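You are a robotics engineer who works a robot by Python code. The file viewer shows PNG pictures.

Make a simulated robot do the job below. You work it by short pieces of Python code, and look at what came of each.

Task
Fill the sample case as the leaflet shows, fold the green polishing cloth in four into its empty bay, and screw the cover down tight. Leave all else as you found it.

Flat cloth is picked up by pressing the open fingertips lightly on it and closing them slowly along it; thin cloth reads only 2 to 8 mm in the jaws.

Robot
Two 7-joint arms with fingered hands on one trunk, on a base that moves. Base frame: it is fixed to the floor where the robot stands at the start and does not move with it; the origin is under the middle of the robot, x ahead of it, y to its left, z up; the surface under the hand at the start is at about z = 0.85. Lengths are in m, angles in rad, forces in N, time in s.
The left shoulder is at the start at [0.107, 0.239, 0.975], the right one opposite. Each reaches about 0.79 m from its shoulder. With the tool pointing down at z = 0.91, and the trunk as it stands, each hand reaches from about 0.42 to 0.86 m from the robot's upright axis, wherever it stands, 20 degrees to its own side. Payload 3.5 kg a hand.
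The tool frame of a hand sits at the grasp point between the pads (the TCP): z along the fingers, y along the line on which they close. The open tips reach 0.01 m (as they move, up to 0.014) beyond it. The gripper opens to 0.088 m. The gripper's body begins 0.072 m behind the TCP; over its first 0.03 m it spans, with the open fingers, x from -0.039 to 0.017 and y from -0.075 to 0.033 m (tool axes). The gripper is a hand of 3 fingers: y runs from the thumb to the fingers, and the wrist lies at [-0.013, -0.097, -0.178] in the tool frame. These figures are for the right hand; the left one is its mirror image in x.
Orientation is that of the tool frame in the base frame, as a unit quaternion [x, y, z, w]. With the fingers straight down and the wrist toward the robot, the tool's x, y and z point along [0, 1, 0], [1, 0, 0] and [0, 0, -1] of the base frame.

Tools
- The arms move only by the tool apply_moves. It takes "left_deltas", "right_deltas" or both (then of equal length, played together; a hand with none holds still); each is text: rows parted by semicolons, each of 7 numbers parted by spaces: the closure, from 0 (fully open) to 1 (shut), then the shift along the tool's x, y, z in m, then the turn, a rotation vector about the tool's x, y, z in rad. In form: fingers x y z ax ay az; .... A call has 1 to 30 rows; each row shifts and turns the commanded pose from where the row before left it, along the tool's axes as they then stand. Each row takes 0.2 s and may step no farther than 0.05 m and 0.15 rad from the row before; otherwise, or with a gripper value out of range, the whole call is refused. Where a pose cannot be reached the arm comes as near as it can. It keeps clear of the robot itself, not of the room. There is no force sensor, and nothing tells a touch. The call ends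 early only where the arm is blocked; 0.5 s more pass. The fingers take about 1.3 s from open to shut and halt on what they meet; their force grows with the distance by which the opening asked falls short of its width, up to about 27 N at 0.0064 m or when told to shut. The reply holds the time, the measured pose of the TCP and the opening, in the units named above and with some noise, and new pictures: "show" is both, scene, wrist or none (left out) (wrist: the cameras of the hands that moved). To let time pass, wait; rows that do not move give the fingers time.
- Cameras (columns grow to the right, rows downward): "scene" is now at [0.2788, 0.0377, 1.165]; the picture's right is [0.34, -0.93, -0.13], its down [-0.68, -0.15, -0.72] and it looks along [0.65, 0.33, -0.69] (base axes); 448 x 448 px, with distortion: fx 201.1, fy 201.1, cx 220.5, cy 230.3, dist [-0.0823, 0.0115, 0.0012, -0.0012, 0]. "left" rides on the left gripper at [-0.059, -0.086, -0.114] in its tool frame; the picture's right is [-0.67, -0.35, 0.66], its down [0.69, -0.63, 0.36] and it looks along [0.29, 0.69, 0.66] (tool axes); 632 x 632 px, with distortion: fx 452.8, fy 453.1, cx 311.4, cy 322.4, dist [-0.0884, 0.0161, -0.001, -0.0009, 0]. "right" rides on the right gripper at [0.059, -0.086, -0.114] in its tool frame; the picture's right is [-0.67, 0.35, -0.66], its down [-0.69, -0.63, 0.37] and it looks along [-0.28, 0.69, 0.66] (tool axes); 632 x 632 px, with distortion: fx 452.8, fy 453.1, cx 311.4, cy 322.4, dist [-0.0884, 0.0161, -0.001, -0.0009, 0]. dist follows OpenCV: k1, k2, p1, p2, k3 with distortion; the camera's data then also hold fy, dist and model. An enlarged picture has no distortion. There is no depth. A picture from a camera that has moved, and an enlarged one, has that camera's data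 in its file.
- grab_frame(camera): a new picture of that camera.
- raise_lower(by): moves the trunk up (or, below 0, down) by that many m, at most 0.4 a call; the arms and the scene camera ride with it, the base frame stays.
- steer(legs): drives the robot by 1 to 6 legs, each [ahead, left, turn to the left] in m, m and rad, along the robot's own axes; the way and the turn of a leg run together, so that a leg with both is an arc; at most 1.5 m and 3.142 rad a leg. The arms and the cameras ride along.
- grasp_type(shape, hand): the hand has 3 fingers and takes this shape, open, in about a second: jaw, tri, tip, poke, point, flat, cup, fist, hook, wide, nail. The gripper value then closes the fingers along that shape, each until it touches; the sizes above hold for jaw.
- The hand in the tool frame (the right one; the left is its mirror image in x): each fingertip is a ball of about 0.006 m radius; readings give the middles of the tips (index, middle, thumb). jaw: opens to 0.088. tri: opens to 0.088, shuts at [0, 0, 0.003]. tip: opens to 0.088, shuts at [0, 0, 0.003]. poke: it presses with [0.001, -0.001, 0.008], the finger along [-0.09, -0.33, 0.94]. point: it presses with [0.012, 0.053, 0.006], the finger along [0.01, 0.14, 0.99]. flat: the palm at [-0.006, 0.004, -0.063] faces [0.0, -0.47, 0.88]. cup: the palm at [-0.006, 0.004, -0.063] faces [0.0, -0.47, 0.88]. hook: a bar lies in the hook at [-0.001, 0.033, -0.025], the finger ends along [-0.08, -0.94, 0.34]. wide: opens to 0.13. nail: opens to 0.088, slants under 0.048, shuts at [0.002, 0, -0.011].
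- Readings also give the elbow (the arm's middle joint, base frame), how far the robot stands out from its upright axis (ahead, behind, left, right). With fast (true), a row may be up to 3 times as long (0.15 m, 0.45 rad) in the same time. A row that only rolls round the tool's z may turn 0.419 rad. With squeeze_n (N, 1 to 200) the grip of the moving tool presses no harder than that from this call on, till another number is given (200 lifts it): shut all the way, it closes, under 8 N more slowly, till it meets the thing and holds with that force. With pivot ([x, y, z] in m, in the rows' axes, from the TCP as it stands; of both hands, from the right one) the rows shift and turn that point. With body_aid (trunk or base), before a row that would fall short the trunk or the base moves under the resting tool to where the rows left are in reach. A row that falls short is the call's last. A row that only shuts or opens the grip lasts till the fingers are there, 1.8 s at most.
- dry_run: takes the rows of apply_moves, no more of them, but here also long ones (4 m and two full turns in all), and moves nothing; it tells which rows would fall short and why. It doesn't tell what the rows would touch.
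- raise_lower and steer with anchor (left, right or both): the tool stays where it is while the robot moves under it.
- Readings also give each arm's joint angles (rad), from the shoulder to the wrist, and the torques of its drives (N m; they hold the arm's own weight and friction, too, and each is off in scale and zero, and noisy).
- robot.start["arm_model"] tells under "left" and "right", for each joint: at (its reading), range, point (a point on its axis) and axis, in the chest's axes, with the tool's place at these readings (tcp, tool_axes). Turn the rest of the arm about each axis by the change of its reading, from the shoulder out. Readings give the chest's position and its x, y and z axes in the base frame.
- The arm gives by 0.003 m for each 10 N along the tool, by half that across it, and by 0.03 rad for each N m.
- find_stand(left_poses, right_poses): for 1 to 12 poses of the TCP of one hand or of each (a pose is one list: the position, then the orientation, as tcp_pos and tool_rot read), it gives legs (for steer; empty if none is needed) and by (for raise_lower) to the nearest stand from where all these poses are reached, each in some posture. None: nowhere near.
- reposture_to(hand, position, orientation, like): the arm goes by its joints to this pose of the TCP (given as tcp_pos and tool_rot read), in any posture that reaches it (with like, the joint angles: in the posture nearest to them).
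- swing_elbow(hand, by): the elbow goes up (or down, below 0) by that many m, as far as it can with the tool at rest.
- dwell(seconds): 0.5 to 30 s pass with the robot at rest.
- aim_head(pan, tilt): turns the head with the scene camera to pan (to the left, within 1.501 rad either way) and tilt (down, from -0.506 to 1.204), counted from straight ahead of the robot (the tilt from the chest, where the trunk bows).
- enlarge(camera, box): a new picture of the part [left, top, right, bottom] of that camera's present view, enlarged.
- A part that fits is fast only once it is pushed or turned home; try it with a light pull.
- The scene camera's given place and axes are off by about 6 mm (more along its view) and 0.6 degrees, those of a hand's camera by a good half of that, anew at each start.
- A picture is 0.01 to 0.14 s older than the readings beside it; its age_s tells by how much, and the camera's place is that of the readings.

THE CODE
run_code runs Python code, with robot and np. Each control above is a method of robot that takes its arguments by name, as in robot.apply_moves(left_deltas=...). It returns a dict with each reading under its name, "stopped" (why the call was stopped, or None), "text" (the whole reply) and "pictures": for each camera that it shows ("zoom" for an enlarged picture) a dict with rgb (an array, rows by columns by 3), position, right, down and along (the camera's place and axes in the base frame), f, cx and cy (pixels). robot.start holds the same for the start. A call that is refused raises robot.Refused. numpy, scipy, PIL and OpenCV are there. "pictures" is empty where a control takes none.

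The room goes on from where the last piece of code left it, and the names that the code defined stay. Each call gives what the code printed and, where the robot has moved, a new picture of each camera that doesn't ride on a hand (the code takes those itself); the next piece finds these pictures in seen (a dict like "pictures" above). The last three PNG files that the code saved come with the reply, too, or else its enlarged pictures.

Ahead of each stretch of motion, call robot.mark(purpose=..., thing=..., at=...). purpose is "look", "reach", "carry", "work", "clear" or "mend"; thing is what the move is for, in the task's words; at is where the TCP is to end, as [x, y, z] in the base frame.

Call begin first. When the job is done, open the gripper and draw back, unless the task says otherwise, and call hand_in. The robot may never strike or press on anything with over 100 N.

Request:
begin()

```text
The code runs in /workdir/runs/start0.
clock: 0.0
left_tcp_pos: [0.3399, 0.4332, 0.9959]
left_tool_rot: [0.708, 0.706, 0.0, 0.001]
left_opening: 0.0879
left_shape: jaw
left_fingertips: [[-0.0047, 0.0489, 0.0018], [0.0086, 0.0503, 0.0036], [-0.0004, -0.051, 0.0008]]
left_joint angles: [-0.768, 1.349, 1.862, 2.204, 2.464, -1.873, 0.981]
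left_joint torques: [-1.42, 3.62, 3.88, -2.28, -0.08, 0.25, 0.03]
left_elbow: [0.0201, 0.526, 1.0098]
right_tcp_pos: [0.4646, 0.0504, 1.0017]
right_tool_rot: [0.707, 0.707, -0.001, 0.0]
right_opening: 0.0876
right_shape: jaw
right_fingertips: [[0.0051, 0.0488, 0.0022], [-0.0088, 0.0497, 0.0025], [-0.0002, -0.0496, 0.0007]]
right_joint angles: [2.705, 0.738, -1.545, 1.88, -1.993, 1.751, -1.979]
right_joint torques: [10.39, 3.91, 4.18, -3.67, -0.36, -0.17, 0.06]
right_elbow: [0.3518, -0.2487, 1.2092]
trunk travel left (down, up): [-0.075, 0.38]
robot x, y, heading: [0.003, 0.0011, -0.001]
stands out: [0.529, 0.264, 0.598, 0.306]
chest position: [0.085, 0.0015, 0.9789]
chest axes: [[0.9285, -0.0006, -0.3712], [0.0, 1.0, -0.0017], [0.3712, 0.0016, 0.9285]]
head pan, tilt: [0.374, 0.407]
at 0 s; pictures: scene
```

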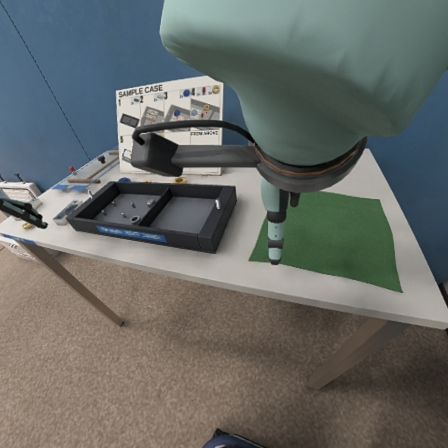

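```python
import numpy as np, json
from PIL import Image
print(robot.start.keys())
for k,v in robot.start.items():
    if k not in('pictures',): print(k, v)
def save(p,name):
    Image.fromarray(p['rgb']).save(name)
r=robot.grab_frame(camera='left'); save(r['pictures']['left'],'l.png'); print({k:v for k,v in r['pictures']['left'].items() if k!='rgb'})
r=robot.grab_frame(camera='right'); save(r['pictures']['right'],'r.png');print({k:v for k,v in r['pictures']['right'].items() if k!='rgb'})
r=robot.enlarge(camera='scene',box=[0,60,260,320]); save(r['pictures']['zoom'],'z.png');print({k:v for k,v in r['pictures']['zoom'].items() if k!='rgb'}, r['pictures']['zoom']['rgb'].shape)
```

```text
dict_keys(['stopped', 'text', 'clock', 'left_tcp_pos', 'left_tool_rot', 'left_opening', 'left_shape', 'left_fingertips', 'left_joint angles', 'left_joint torques', 'left_elbow', 'right_tcp_pos', 'right_tool_rot', 'right_opening', 'right_shape', 'right_fingertips', 'right_joint angles', 'right_joint torques', 'right_elbow', 'trunk travel left (down, up)', 'robot x, y, heading', 'stands out', 'chest position', 'chest axes', 'head pan, tilt', 'pictures', 'arm_model'])
stopped None
text clock: 0.0
left_tcp_pos: [0.3399, 0.4332, 0.9959]
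left_tool_rot: [0.708, 0.706, 0.0, 0.001]
left_opening: 0.0879
left_shape: jaw
left_fingertips: [[-0.0047, 0.0489, 0.0018], [0.0086, 0.0503, 0.0036], [-0.0004, -0.051, 0.0008]]
left_joint angles: [-0.768, 1.349, 1.862, 2.204, 2.464, -1.873, 0.981]
left_joint torques: [-1.42, 3.62, 3.88, -2.28, -0.08, 0.25, 0.03]
left_elbow: [0.0201, 0.526, 1.0098]
right_tcp_pos: [0.4646, 0.0504, 1.0017]
right_tool_rot: [0.707, 0.707, -0.001, 0.0]
right_opening: 0.0876
right_shape: jaw
right_fingertips: [[0.0051, 0.0488, 0.0022], [-0.0088, 0.0497, 0.0025], [-0.0002, -0.0496, 0.0007]]
right_joint angles: [2.705, 0.738, -1.545, 1.88, -1.993, 1.751, -1.979]
right_joint torques: [10.39, 3.91, 4.18, -3.67, -0.36, -0.17, 0.06]
right_elbow: [0.3518, -0.2487, 1.2092]
trunk travel left (down, up): [-0.075, 0.38]
robot x, y, heading: [0.003, 0.0011, -0.001]
stands out: [0.529, 0.264, 0.598, 0.306]
chest position: [0.085, 0.0015, 0.9789]
chest axes: [[0.9285, -0.0006, -0.3712], [0.0, 1.0, -0.0017], [0.3712, 0.0016, 0.9285]]
head pan, tilt: [0.374, 0.407]
clock 0.0
left_tcp_pos [0.3399, 0.4332, 0.9959]
left_tool_rot [0.708, 0.706, 0.0, 0.001]
left_opening 0.0879
left_shape jaw
left_fingertips [[-0.0047, 0.0489, 0.0018], [0.0086, 0.0503, 0.0036], [-0.0004, -0.051, 0.0008]]
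left_joint angles [-0.768, 1.349, 1.862, 2.204, 2.464, -1.873, 0.981]
left_joint torques [-1.42, 3.62, 3.88, -2.28, -0.08, 0.25, 0.03]
left_elbow [0.0201, 0.526, 1.0098]
right_tcp_pos [0.4646, 0.0504, 1.0017]
right_tool_rot [0.707, 0.707, -0.001, 0.0]
right_opening 0.0876
right_shape jaw
right_fingertips [[0.0051, 0.0488, 0.0022], [-0.0088, 0.0497, 0.0025], [-0.0002, -0.0496, 0.0007]]
right_joint angles [2.705, 0.738, -1.545, 1.88, -1.993, 1.751, -1.979]
right_joint torques [10.39, 3.91, 4.18, -3.67, -0.36, -0.17, 0.06]
right_elbow [0.3518, -0.2487, 1.2092]
trunk travel left (down, up) [-0.075, 0.38]
robot x, y, heading [0.003, 0.0011, -0.001]
stands out [0.529, 0.264, 0.598, 0.306]
chest position [0.085, 0.0015, 0.9789]
chest axes [[0.9285, -0.0006, -0.3712], [0.0, 1.0, -0.0017], [0.3712, 0.0016, 0.9285]]
head pan, tilt [0.374, 0.407]
arm_model {'left': {'at': [-0.76847, 1.34896, 1.86279, 2.20487, 2.46528, -1.87344, 0.98122], 'range': [[-1.15192, 2.96706], [-0.40143, 2.56563], [-2.56563, 2.56563], [0.03491, 2.51327], [-2.86234, 2.86234], [-2.86234, 2.86234], [-3.00197, 3.00197]], 'point': [[0.0362, 0.1714, 0.0005], [0.0223, 0.2371, 0.0059], [-0.009, 0.3215, -0.0018], [-0.0715, 0.5247, 0.0061], [-0.0275, 0.5157, 0.0909], [0.0699, 0.4425, 0.2424], [0.117, 0.4426, 0.214]], 'axis': [[0.0016, -0.9549, -0.297], [0.7212, 0.2069, -0.6612], [0.3468, -0.934, 0.086], [0.8633, 0.282, -0.4187], [-0.5009, 0.3765, -0.7793], [-0.7999, -0.4804, -0.3598], [-0.8567, -0.0012, 0.5159]], 'slides': [False, False, False, False, False, False, False], 'tcp': [0.2262, 0.4301, 0.1136], 'tool_axes': [[0.0002, 1.0, 0.0027], [0.9276, -0.0012, 0.3737], [0.3737, 0.0024, -0.9276]]}, 'right': {'at': [2.70578, 0.73862, -1.54479, 1.87937, -1.99386, 1.74969, -1.97938], 'range': [[-1.15192, 2.96706], [-0.40143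, 2.56563], [-2.56563, 2.56563], [0.03491, 2.51327], [-2.86234, 2.86234], [-2.86234, 2.86234], [-3.00197, 3.00197]], 'point': [[0.0364, -0.1747, 0.0], [0.0447, -0.2309, 0.0362], [0.079, -0.2457, 0.1184], [0.1634, -0.2521, 0.3137], [0.1781, -0.1579, 0.3242], [0.1844, 0.0336, 0.2914], [0.2315, 0.0337, 0.263]], 'axis': [[-0.0004, -0.9558, 0.294], [0.908, -0.1236, -0.4004], [0.3792, -0.1645, 0.9106], [-0.9123, 0.098, 0.3976], [0.0321, 0.9851, -0.1691], [0.0181, 0.3462, -0.938], [0.8566, 0.002, -0.516]], 'slides': [False, False, False, False, False, False, False], 'tcp': [0.3406, 0.0468, 0.1626], 'tool_axes': [[-0.0009, 1.0, 0.0022], [0.9276, 0.0, 0.3736], [0.3736, 0.0024, -0.9276]]}}
{'position': array([0.2551, 0.3747, 1.1092]), 'right': array([-0.3511, -0.67  , -0.6541]), 'down': array([-0.6294,  0.6861, -0.3649]), 'along': array([ 0.6932,  0.2836, -0.6626]), 'f': 452.8, 'cx': 311.4, 'cy': 322.4, 'fy': 453.1, 'dist': array([-0.0884,  0.0161, -0.001 , -0.0009,  0.    ]), 'model': 'radial', 'age_s': 0.125}
{'position': array([0.3786, 0.1098, 1.1126]), 'right': array([ 0.3482, -0.6695,  0.6561]), 'down': array([-0.6302, -0.6853, -0.3649]), 'along': array([ 0.6939, -0.2864, -0.6606]), 'f': 452.8, 'cx': 311.4, 'cy': 322.4, 'fy': 453.1, 'dist': array([-0.0884,  0.0161, -0.001 , -0.0009,  0.    ]), 'model': 'radial', 'age_s': 0.127}
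{'position': array([0.2788, 0.0377, 1.165 ]), 'right': array([ 0.339 , -0.9312, -0.1339]), 'down': array([-0.6828, -0.1456, -0.7159]), 'along': array([ 0.6472,  0.3342, -0.6852]), 'f': 303.2, 'cx': 383.4, 'cy': 297.7, 'age_s': 0.114} (448, 448, 3)
at 0 s; pictures: l.png, r.png, z.png
```

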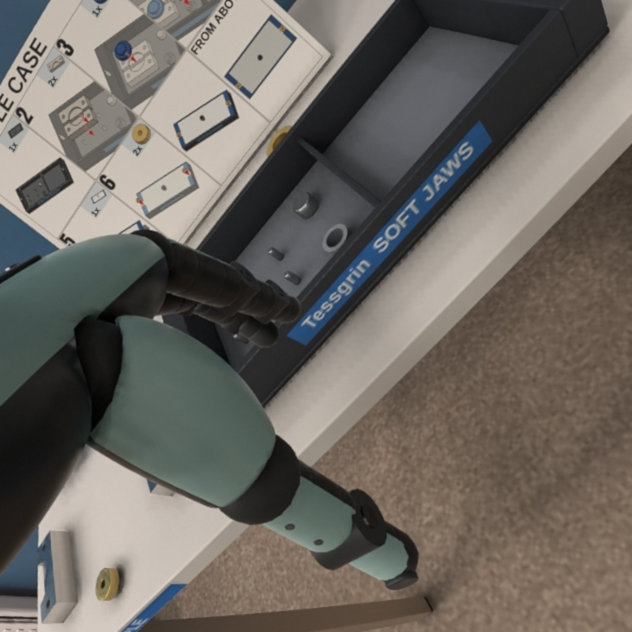

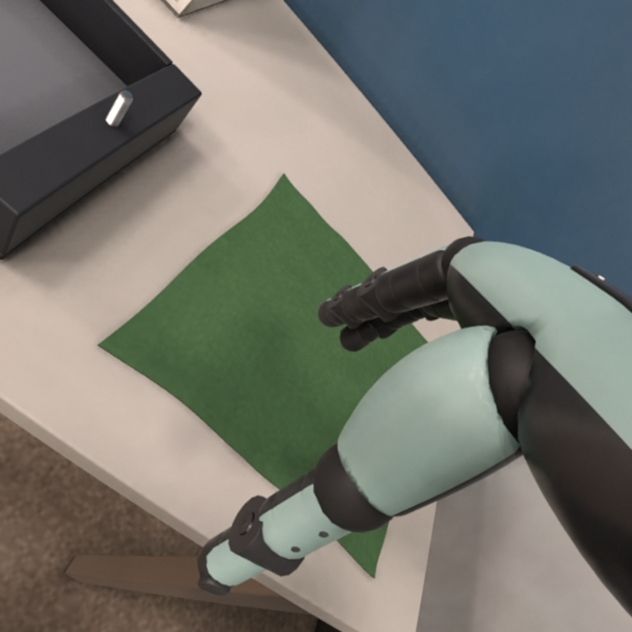

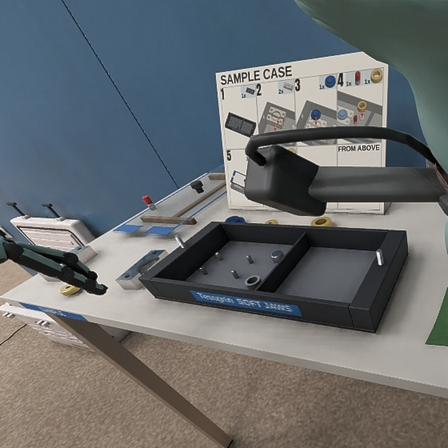

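```python
def zoom(cam,box,name,size=None):
    r=robot.enlarge(camera=cam,box=box); p=r['pictures']['zoom']
    im=Image.fromarray(p['rgb'])
    if size: im=im.resize((size,size),Image.LANCZOS)
    im.save(name); return p
p=zoom('scene',[110,70,230,190],'a.png',900)
p=zoom('left',[0,0,260,260],'b.png',900)
p=zoom('left',[100,0,340,240],'c.png',900)
```

```text
at 0 s; pictures: a.png, b.png, c.png
```

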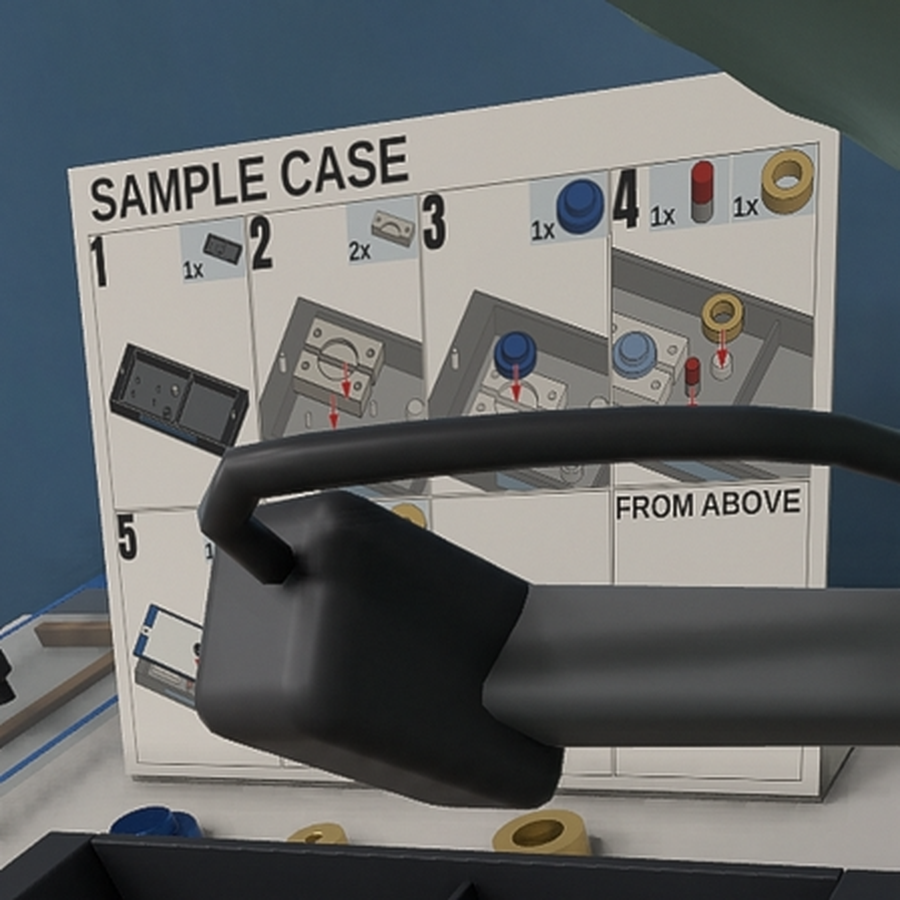

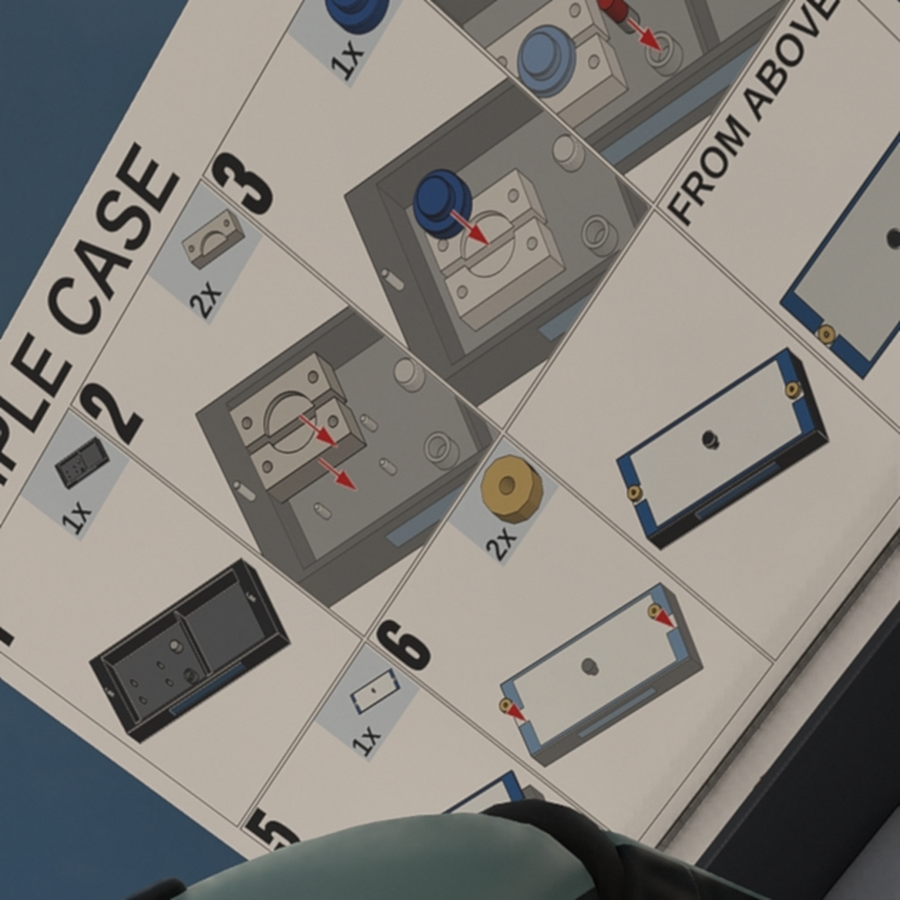

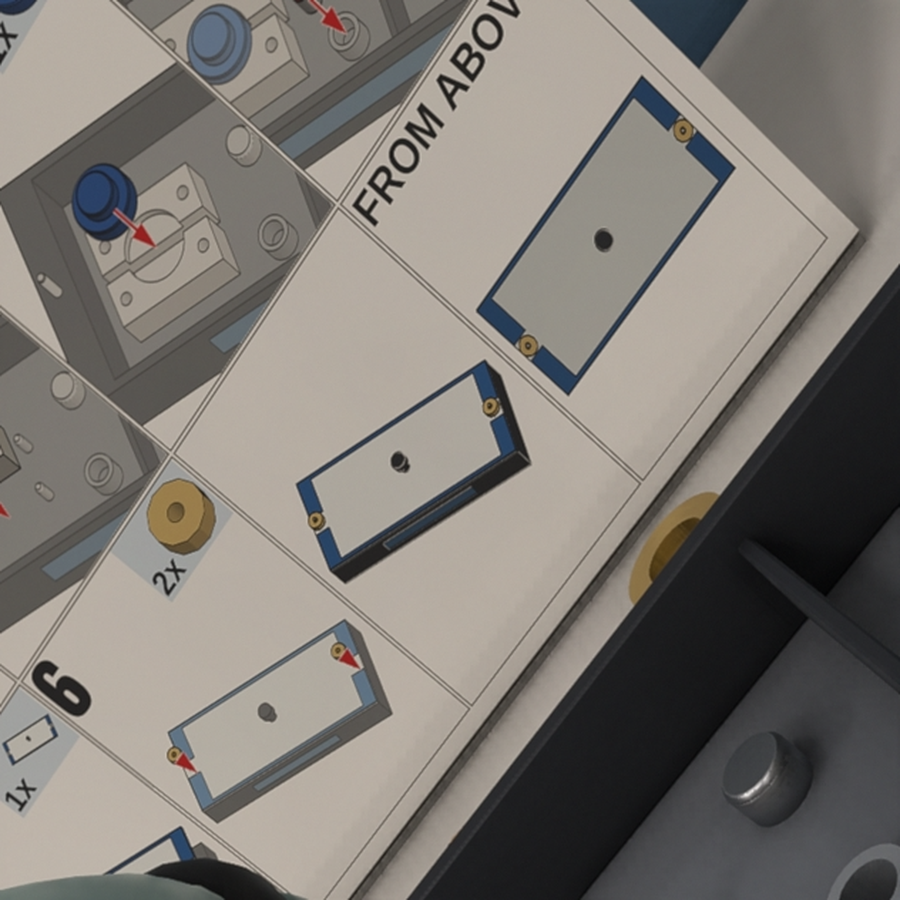

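```python
p=zoom('scene',[0,140,130,270],'a.png',900)
p=zoom('scene',[80,160,200,280],'b.png',900)
p=zoom('left',[0,432,200,632],'c.png',900)
```

```text
at 0 s; pictures: a.png, b.png, c.png
```

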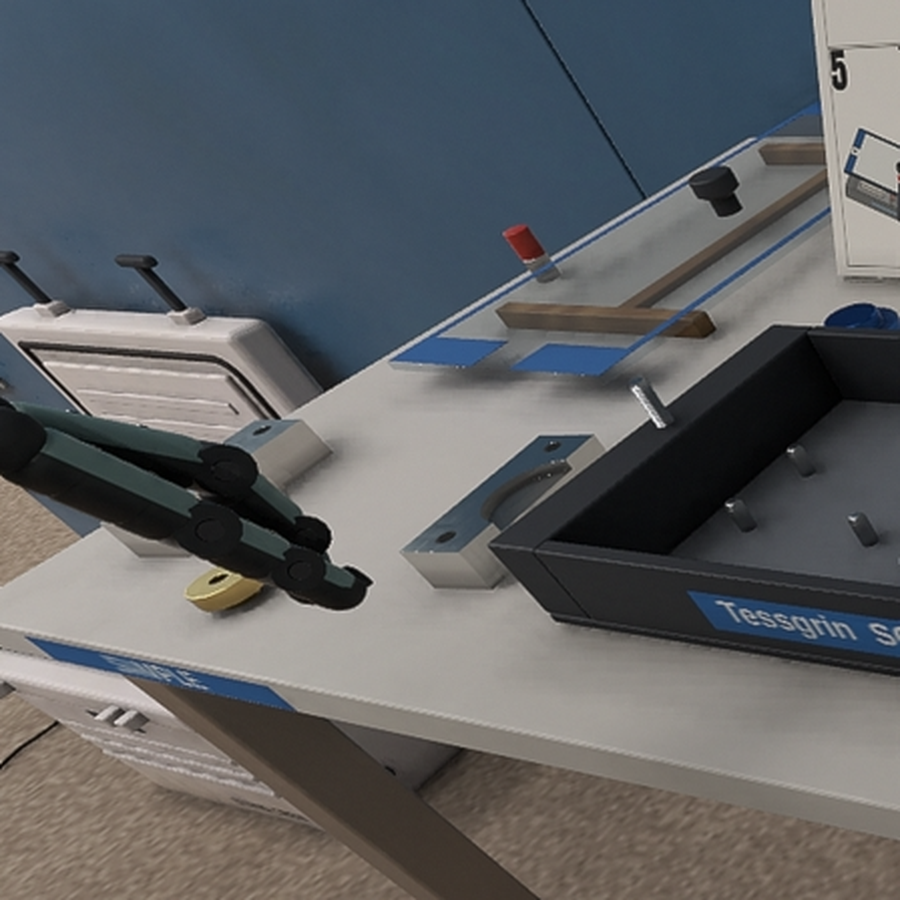

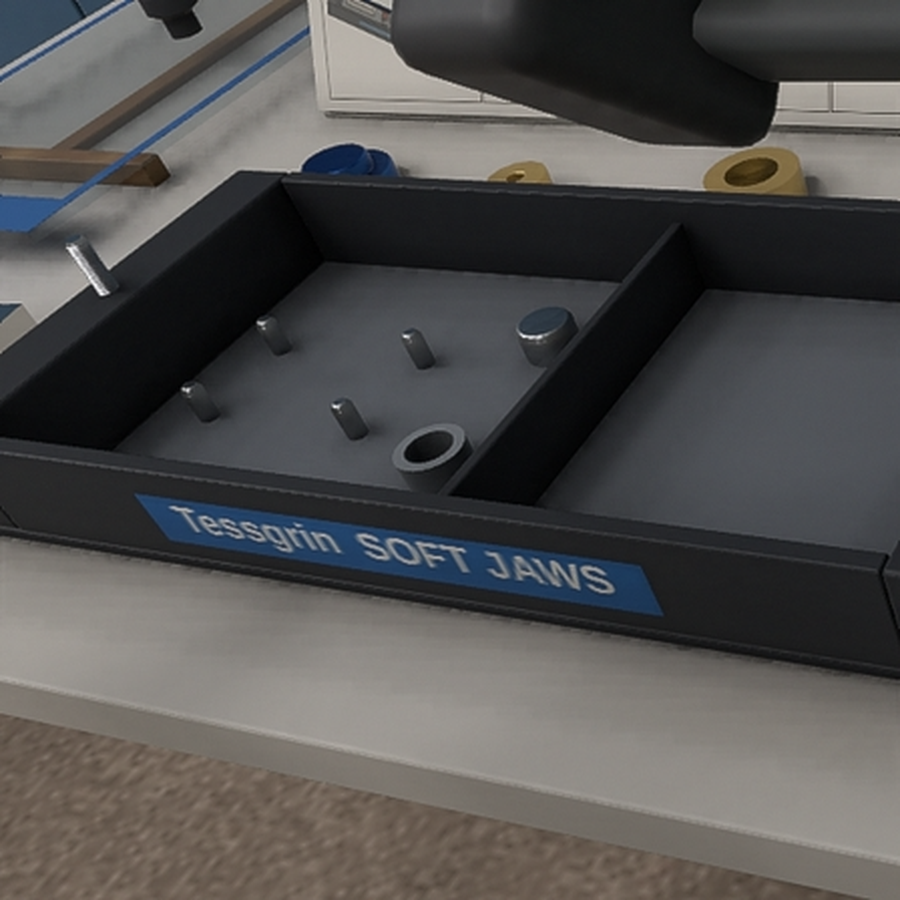

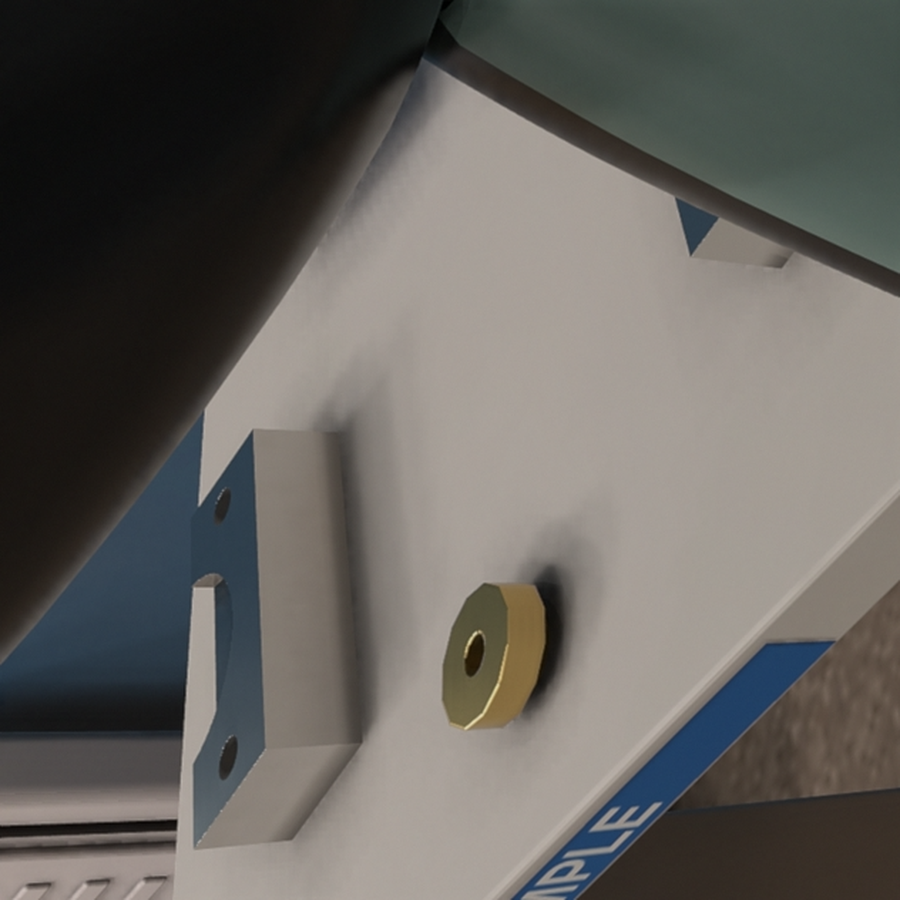

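```python
lib = r'''
import numpy as np, cv2, pickle
from PIL import Image, ImageDraw
from scipy.spatial.transform import Rotation as Rot, Slerp
def camR(p):
    M=np.array([p['right'],p['down'],p['along']],float)
    u,s,vt=np.linalg.svd(M); return u@vt
def camK(p):
    return np.array([[p['f'],0,p['cx']],[0,p.get('fy',p['f']),p['cy']],[0,0,1.]])
def camD(p):
    return np.array(p['dist'],float) if 'dist' in p else np.zeros(5)
def ray(p,uv):
    uv=np.array(uv,float).reshape(-1,1,2)
    n=cv2.undistortPointsIter(uv,camK(p),camD(p),None,None,(cv2.TERM_CRITERIA_COUNT|cv2.TERM_CRITERIA_EPS,50,1e-9)).reshape(-1,2)
    d=np.c_[n,np.ones(len(n))]@camR(p)
    d/=np.linalg.norm(d,axis=1)[:,None]
    return d if len(d)>1 else d[0]
def onz(p,uv,z):
    d=ray(p,uv); o=np.array(p['position'])
    return o+d*((z-o[2])/d[...,2])[...,None]
def proj(p,X):
    X=np.array(X,float); sh=X.shape[:-1]
    c=(X.reshape(-1,3)-p['position'])@camR(p).T
    z=np.maximum(c[:,2],1e-6)
    x=c[:,0]/z;y=c[:,1]/z
    k1,k2,p1,p2,k3=camD(p); r2=x*x+y*y
    s=1+k1*r2+k2*r2**2+k3*r2**3
    xd=x*s+2*p1*x*y+p2*(r2+2*x*x); yd=y*s+p1*(r2+2*y*y)+2*p2*x*y
    K=camK(p)
    uv=np.c_[K[0,0]*xd+K[0,2],K[1,1]*yd+K[1,2]]
    uv[(c[:,2]<=0.005)|(r2>6)]=-1e4
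    return uv.reshape(sh+(2,))
def tri(obs):
    A=np.zeros((3,3));b=np.zeros(3);L=[]
    for p,uv in obs:
        d=ray(p,uv);o=np.array(p['position']);M=np.eye(3)-np.outer(d,d);A+=M;b+=M@o;L.append((M,o))
    X=np.linalg.solve(A,b)
    return X,[round(float(np.linalg.norm(M@(X-o))),4) for M,o in L]
def ortho(p,z,xr,yr,res,name=None,grid=0.05,marks=()):
    # image up = +x, image left = +y
    xs=np.arange(xr[1],xr[0],-res); ys=np.arange(yr[1],yr[0],-res)
    YY,XX=np.meshgrid(ys,xs)
    uv=proj(p,np.stack([XX,YY,np.full_like(XX,z)],-1)).astype(np.float32)
    im=cv2.remap(p['rgb'],uv[...,0],uv[...,1],cv2.INTER_CUBIC)
    if name:
        I=Image.fromarray(im.copy());D=ImageDraw.Draw(I,'RGBA')
        if grid:
            for x in np.arange(np.ceil(xr[0]/grid)*grid,xr[1],grid):
                r=(xr[1]-x)/res;D.line([(0,r),(I.width,r)],fill=(255,255,0,70));D.text((2,r),'%.3f'%x,fill=(255,255,0,255))
            for y in np.arange(np.ceil(yr[0]/grid)*grid,yr[1],grid):
                c=(yr[1]-y)/res;D.line([(c,0),(c,I.height)],fill=(255,255,0,70));D.text((c+2,2),'%.3f'%y,fill=(255,255,0,255))
        for m in marks:
            c=(yr[1]-m[1])/res;r=(xr[1]-m[0])/res
            D.line([(c-5,r),(c+5,r)],fill=(255,0,0,255));D.line([(c,r-5),(c,r+5)],fill=(255,0,0,255))
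        I.save(name)
    return im
def scaled(p,size):
    q=dict(p);s=size/p['rgb'].shape[1]
    q['rgb']=np.array(Image.fromarray(p['rgb']).resize((size,size),Image.LANCZOS))
    q['f']=p['f']*s
    if 'fy' in p:q['fy']=p['fy']*s
    q['cx']=(p['cx']+.5)*s-.5;q['cy']=(p['cy']+.5)*s-.5
    return q
def save(p,name): Image.fromarray(p['rgb']).save(name)
'''
open('lib.py','w').write(lib); exec(lib)
def zoom(cam,box,name=None,size=900):
    r=robot.enlarge(camera=cam,box=[int(b) for b in box]); p=scaled(r['pictures']['zoom'],size)
    if name: save(p,name)
    return p
def grab(cam,name=None):
    p=robot.grab_frame(camera=cam)['pictures'][cam]
    if name: save(p,name)
    return p
S0=grab('scene');L0=grab('left');R0=grab('right')
Sz=zoom('scene',[0,60,260,320])
ortho(Sz,0.85,(0.25,0.95),(0.0,0.95),0.001,'a.png')
ortho(R0,0.85,(0.25,0.95),(-0.4,0.4),0.001,'b.png')
ortho(L0,0.85,(0.25,0.95),(0.0,0.95),0.001,'c.png')
print(tri([(S0,(249,260)),(R0,(98,345))]))
print(tri([(S0,(402,291)),(R0,(374,577))]))
```

```text
(array([0.51197746, 0.10918858, 0.84593472]), [0.0009, 0.0009])
(array([ 0.50273587, -0.14688994,  0.85561013]), [0.0007, 0.0007])
at 0 s; pictures: a.png, b.png, c.png
```

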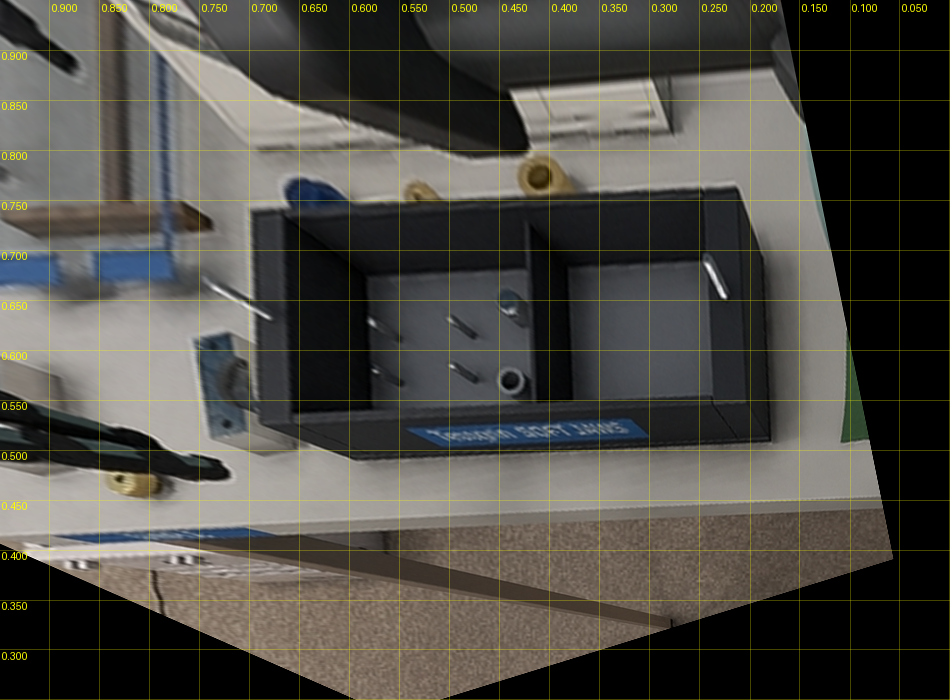

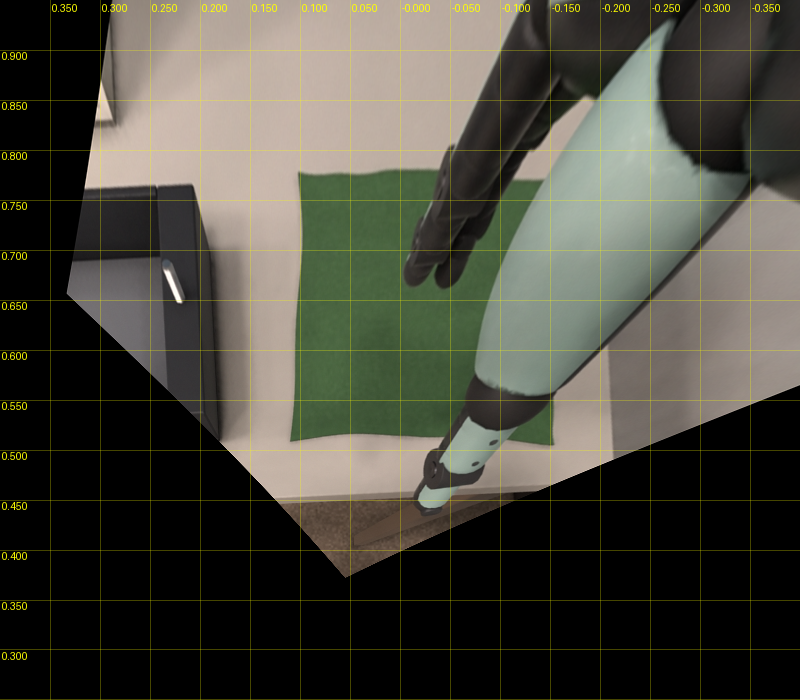

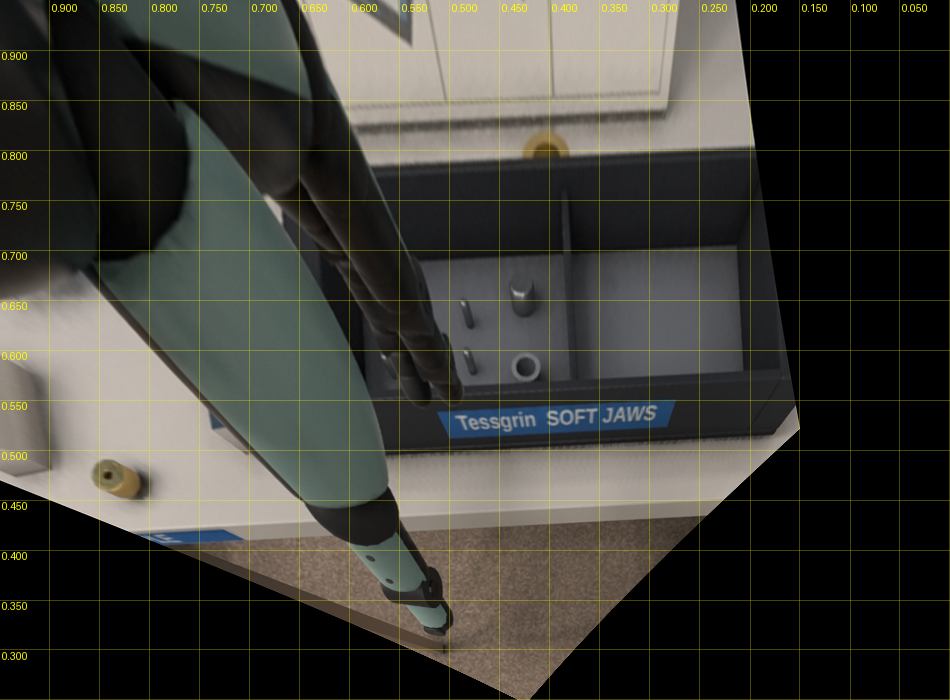

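```python
lib2 = r'''
def Rdown(yaw=0.0,pitch=0.0,roll=0.0):
    # yaw: turn about world z from the start attitude (tool y = +x); pitch>0 leans the fingers toward tool +y; roll>0 leans toward tool +x
    B=np.array([[0,1,0],[1,0,0],[0,0,-1.]]).T
    return Rot.from_euler('z',yaw).as_matrix()@B@Rot.from_rotvec([-pitch,0,0]).as_matrix()@Rot.from_rotvec([0,roll,0]).as_matrix()
def q_of(R): return Rot.from_matrix(R).as_quat()
def pose7(p,R): return [float(v) for v in list(p)+list(q_of(R))]
def tcp(r,h): return np.array(r[h+'_tcp_pos'],float),Rot.from_quat(r[h+'_tool_rot']).as_matrix()
AM=robot.start['arm_model']
def fk(h,q):
    m=AM[h];R=np.eye(3);t=np.zeros(3);P=[];A=[]
    for i in range(7):
        a=np.array(m['axis'][i]);a=a/np.linalg.norm(a);p=np.array(m['point'][i])
        P.append(R@p+t);A.append(R@a)
        Ri=Rot.from_rotvec(a*(q[i]-m['at'][i])).as_matrix()
        t=t+R@(p-Ri@p);R=R@Ri
    return R@np.array(m['tcp'])+t,R@np.array(m['tool_axes']).T,np.array(P),np.array(A)
def chest(r): return np.array(r['chest position']),np.array(r['chest axes']).T
def fkw(h,q,ch):
    p,R,P,A=fk(h,q);c,C=ch
    return c+C@p,C@R,c+P@C.T,A@C.T
def ik(h,p,R,q0,ch,it=60):
    q=np.array(q0,float);rg=np.array(AM[h]['range'])
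    for _ in range(it):
        pp,RR,P,A=fkw(h,q,ch)
        e=np.r_[p-pp,0.3*Rot.from_matrix(R@RR.T).as_rotvec()]
        if np.linalg.norm(e)<2e-4:break
        J=np.vstack([np.cross(A,pp-P).T,0.3*A.T])
        w=np.ones(7)
        for k in range(3):
            Jw=J*w;dq=w*(Jw.T@np.linalg.solve(Jw@Jw.T+1e-4*np.eye(6),e))
            bad=((q+dq>rg[:,1]-0.03)&(dq>0))|((q+dq<rg[:,0]+0.03)&(dq<0))
            if not (bad&(w>0.5)).any():break
            w[bad]=0.02
        dq*=min(1,0.3/(np.abs(dq).max()+1e-9));q=np.clip(q+dq,rg[:,0]+0.02,rg[:,1]-0.02)
    return q,np.linalg.norm(e)
'''
open('lib2.py','w').write(lib2); exec(lib2)
st=robot.start
for h in('left','right'):
    print(fkw(h,st[h+'_joint angles'],chest(st))[0],st[h+'_tcp_pos'])
    print(np.round(fkw(h,st[h+'_joint angles'],chest(st))[2],3))
poses=[pose7([0.55,0.68,0.865],Rdown(-1.57)),pose7([0.53,0.88,0.865],Rdown(-1.2)),pose7([0.58,0.52,0.875],Rdown(0)),pose7([0.75,0.62,0.87],Rdown(0)),pose7([0.76,0.40,0.87],Rdown(0)),pose7([0.78,1.05,0.88],Rdown(0))]
print(robot.find_stand(left_poses=poses)['text'])
print(robot.find_stand(left_poses=poses[:5])['text'])
```

```text
[0.33742068 0.431991   0.99973268] [0.3399, 0.4332, 0.9959]
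[[0.119 0.173 0.966]
 [0.108 0.239 0.976]
 [0.076 0.323 0.98 ]
 [0.021 0.526 1.01 ]
 [0.093 0.517 1.073]
 [0.24  0.445 1.177]
 [0.273 0.445 1.133]]
[0.4612431  0.04814314 1.00262694] [0.4646, 0.0504, 1.0017]
[[ 0.119 -0.173  0.966]
 [ 0.14  -0.229  0.996]
 [ 0.202 -0.244  1.06 ]
 [ 0.353 -0.25   1.21 ]
 [ 0.371 -0.156  1.214]
 [ 0.364  0.036  1.18 ]
 [ 0.397  0.036  1.137]]
legs: [[0.3, 0.45, 0.0]]
by: 0.2
legs: [[0.15, 0.3, 0.0]]
by: 0.0
at 0 s; pictures: scene
```

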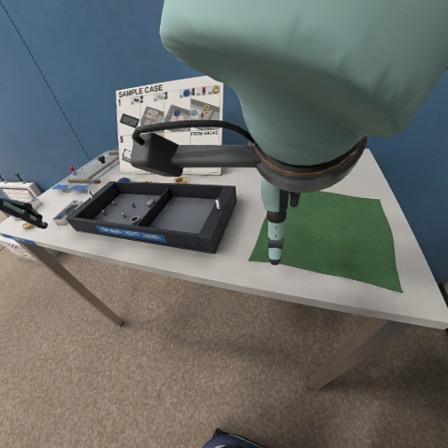

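```python
robot.mark(purpose='reach',thing='soft jaws and sample case',at=[0.42,0.88,1.2])
r=robot.raise_lower(by=0.2); print(r['text'])
r=robot.steer(legs=[[0.06,0.45,0]]); print(r['text'])
```

```text
clock: 3.1
left_tcp_pos: [0.3418, 0.4351, 1.1946]
left_tool_rot: [0.708, 0.706, 0.0, 0.002]
left_opening: 0.0879
left_shape: jaw
left_fingertips: [[-0.0047, 0.0489, 0.0018], [0.0086, 0.0503, 0.0036], [-0.0004, -0.051, 0.0008]]
left_joint angles: [-0.714, 1.604, 1.314, 2.087, 2.189, -1.665, 0.934]
left_joint torques: [2.14, 5.43, 4.98, -1.41, -0.01, 0.2, 0.06]
left_elbow: [0.0015, 0.536, 1.2529]
right_tcp_pos: [0.4656, 0.0502, 1.1991]
right_tool_rot: [0.707, 0.707, -0.002, 0.002]
right_opening: 0.0877
right_shape: jaw
right_fingertips: [[0.0051, 0.0488, 0.0022], [-0.0088, 0.0497, 0.0025], [-0.0002, -0.0496, 0.0007]]
right_joint angles: [2.367, 0.618, -1.7, 1.663, -1.916, 1.47, -2.033]
right_joint torques: [12.26, 5.57, 4.67, -3.32, -0.33, -0.08, 0.09]
right_elbow: [0.2803, -0.2326, 1.4293]
trunk travel left (down, up): [-0.275, 0.18]
robot x, y, heading: [0.003, 0.0011, -0.001]
stands out: [0.53, 0.264, 0.607, 0.302]
chest position: [-0.0017, 0.0016, 1.2003]
chest axes: [[0.9961, -0.0002, -0.0883], [0.0, 1.0, -0.0019], [0.0883, 0.0019, 0.9961]]
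head pan, tilt: [0.374, 0.407]
clock: 6.5
left_tcp_pos: [0.3939, 0.8836, 1.1963]
left_tool_rot: [0.703, 0.711, -0.002, 0.0]
left_opening: 0.0879
left_shape: jaw
left_fingertips: [[-0.0047, 0.0489, 0.0018], [0.0086, 0.0503, 0.0036], [-0.0004, -0.051, 0.0008]]
left_joint angles: [-0.716, 1.609, 1.319, 2.084, 2.197, -1.674, 0.939]
left_joint torques: [2.08, 6.25, 4.94, -1.42, -0.05, 0.17, 0.04]
left_elbow: [0.0483, 0.9812, 1.2534]
right_tcp_pos: [0.5223, 0.5009, 1.1996]
right_tool_rot: [0.704, 0.711, 0.0, 0.002]
right_opening: 0.0877
right_shape: jaw
right_fingertips: [[0.0051, 0.0488, 0.0022], [-0.0088, 0.0497, 0.0025], [-0.0002, -0.0496, 0.0007]]
right_joint angles: [2.368, 0.625, -1.698, 1.67, -1.916, 1.468, -2.03]
right_joint torques: [11.67, 5.52, 4.32, -3.35, -0.39, -0.23, 0.11]
right_elbow: [0.3411, 0.2161, 1.4299]
trunk travel left (down, up): [-0.275, 0.179]
robot x, y, heading: [0.0542, 0.4476, 0.008]
stands out: [0.529, 0.264, 0.608, 0.302]
chest position: [0.0565, 0.4483, 1.199]
chest axes: [[0.996, 0.0111, -0.0882], [-0.0113, 0.9999, -0.0024], [0.0881, 0.0034, 0.9961]]
head pan, tilt: [0.374, 0.407]
at 6 s; pictures: scene
```

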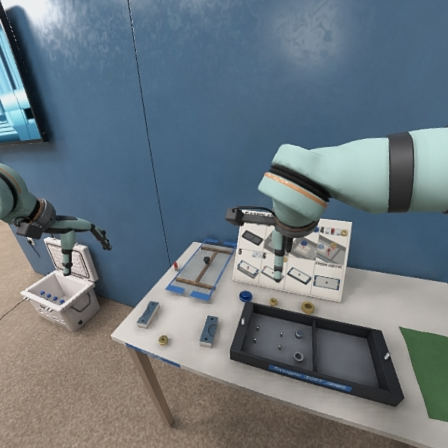

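```python
S1=grab('scene');L1=grab('left','l.png');R1=grab('right','r.png')
print({k:v for k,v in S1.items() if k!='rgb'})
Sa=zoom('scene',[105,225,265,385],'a.png',1000)
```

```text
{'position': array([0.1882, 0.4865, 1.4342]), 'right': array([ 0.3742, -0.9269, -0.0299]), 'down': array([-0.446 , -0.1516, -0.8821]), 'along': array([ 0.8131,  0.3435, -0.4701]), 'f': 201.1, 'cx': 220.5, 'cy': 230.3, 'fy': 201.1, 'dist': array([-0.0823,  0.0115,  0.0012, -0.0012,  0.    ]), 'model': 'radial', 'age_s': 0.129}
at 6 s; pictures: l.png, r.png, a.png
```

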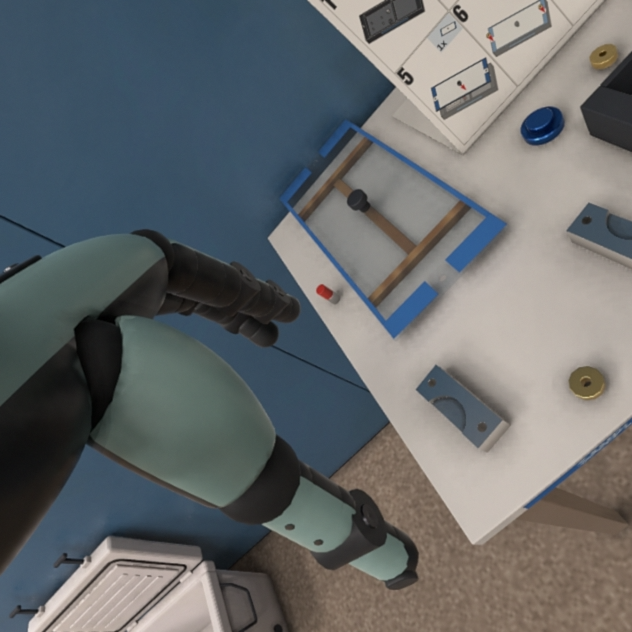

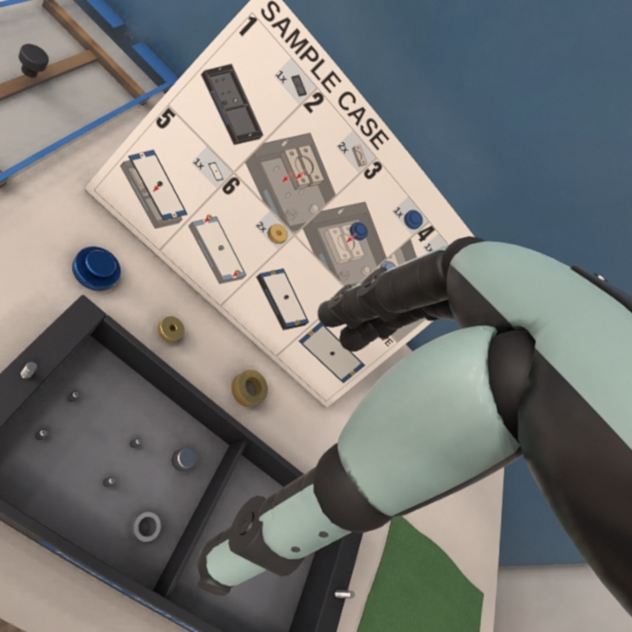

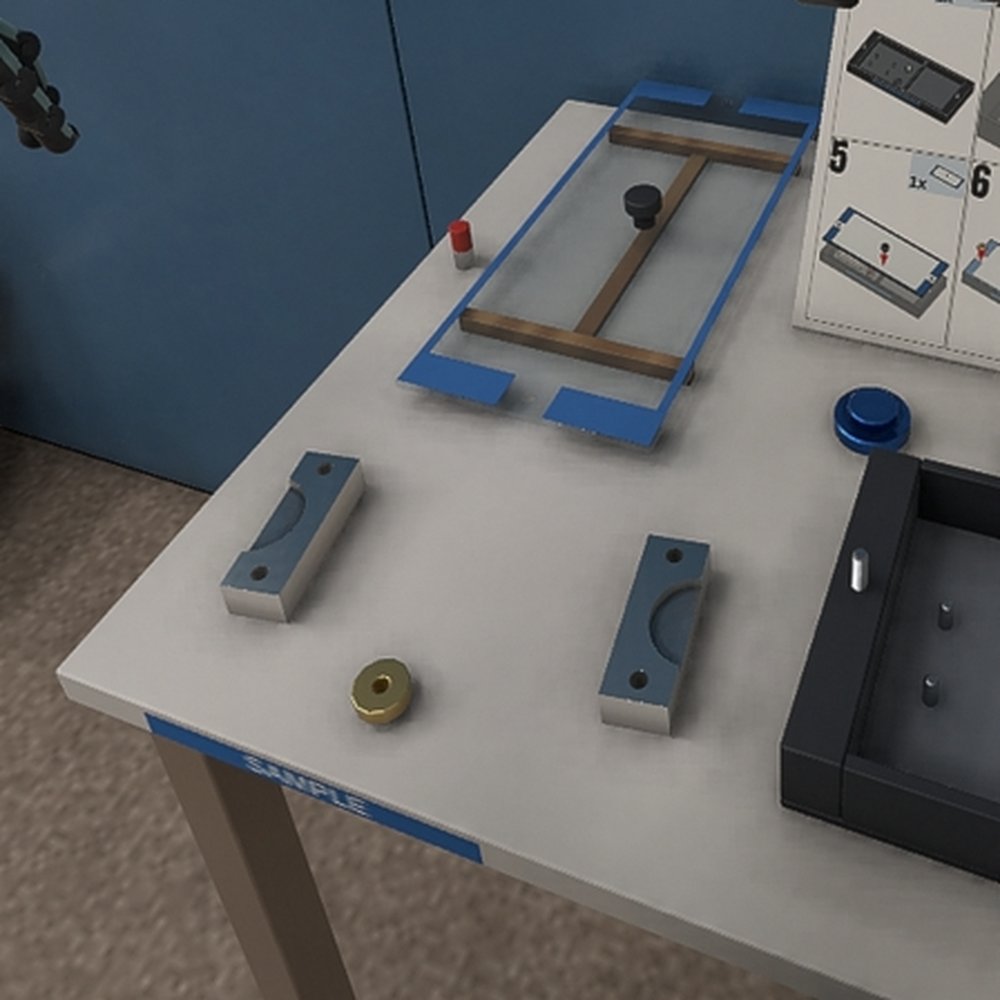

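```python
p=zoom('scene',[285,215,355,285],'a.png',900)
p=zoom('right',[235,115,385,265],'b.png',900)
p=zoom('right',[105,105,255,255],'c.png',900)
```

```text
at 6 s; pictures: a.png, b.png, c.png
```

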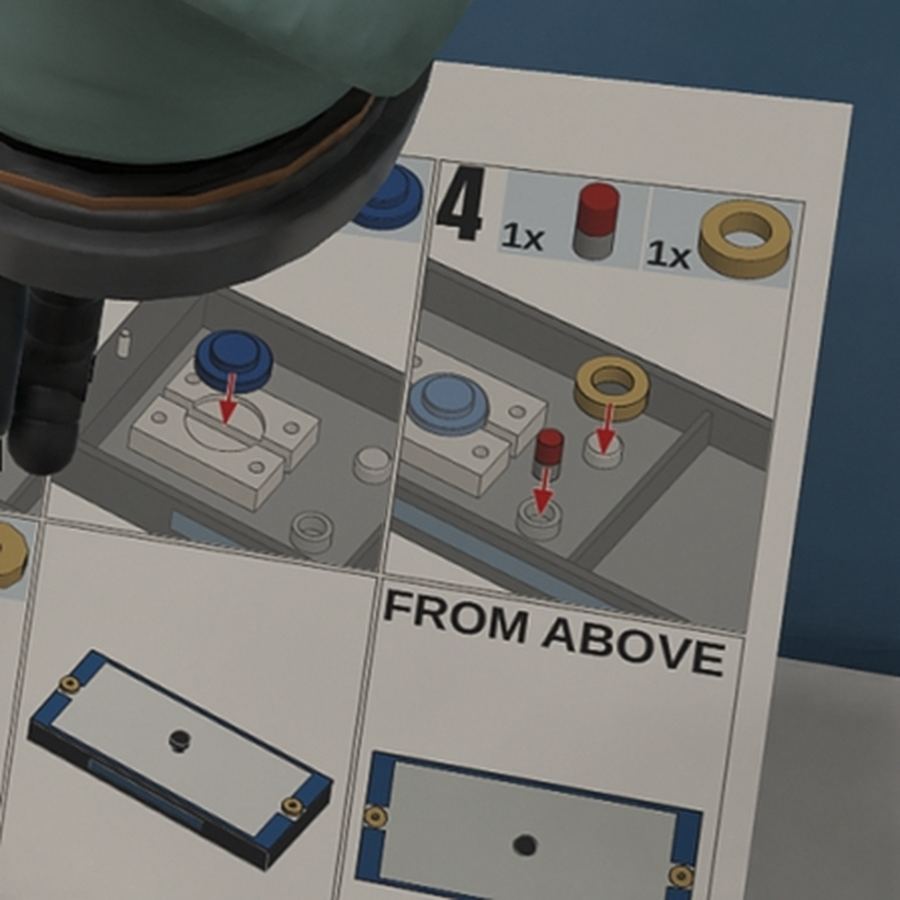

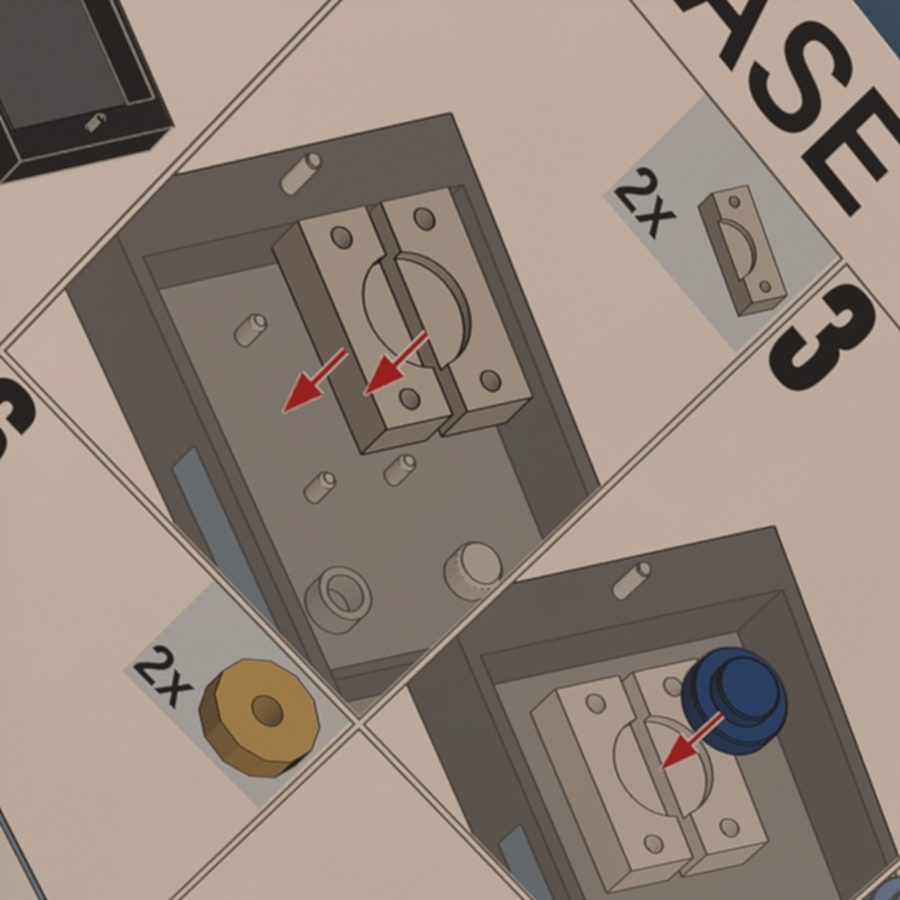

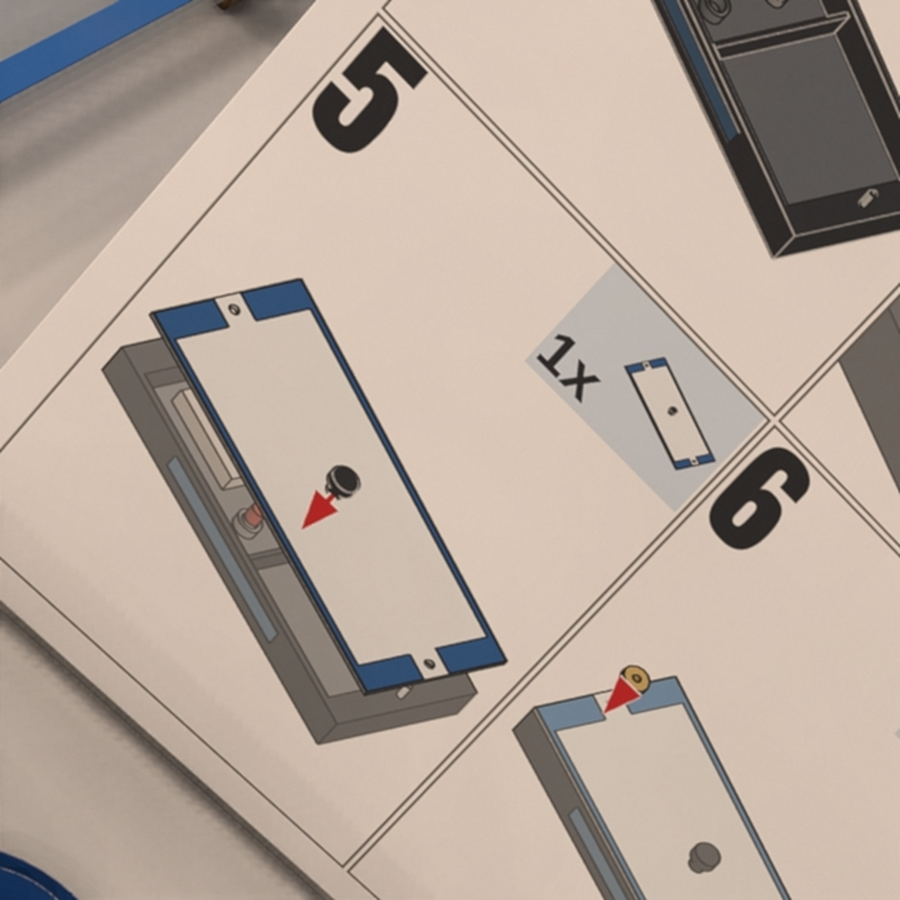

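```python
Rc=zoom('right',[0,340,220,560],'a.png',1100)
Sc=zoom('scene',[228,295,318,385],'b.png',1100)
Lj=zoom('left',[400,180,632,470],'c.png',1100) if False else None
Lj=zoom('left',[400,260,620,480],'c.png',1100)
```

```text
at 6 s; pictures: a.png, b.png, c.png
```

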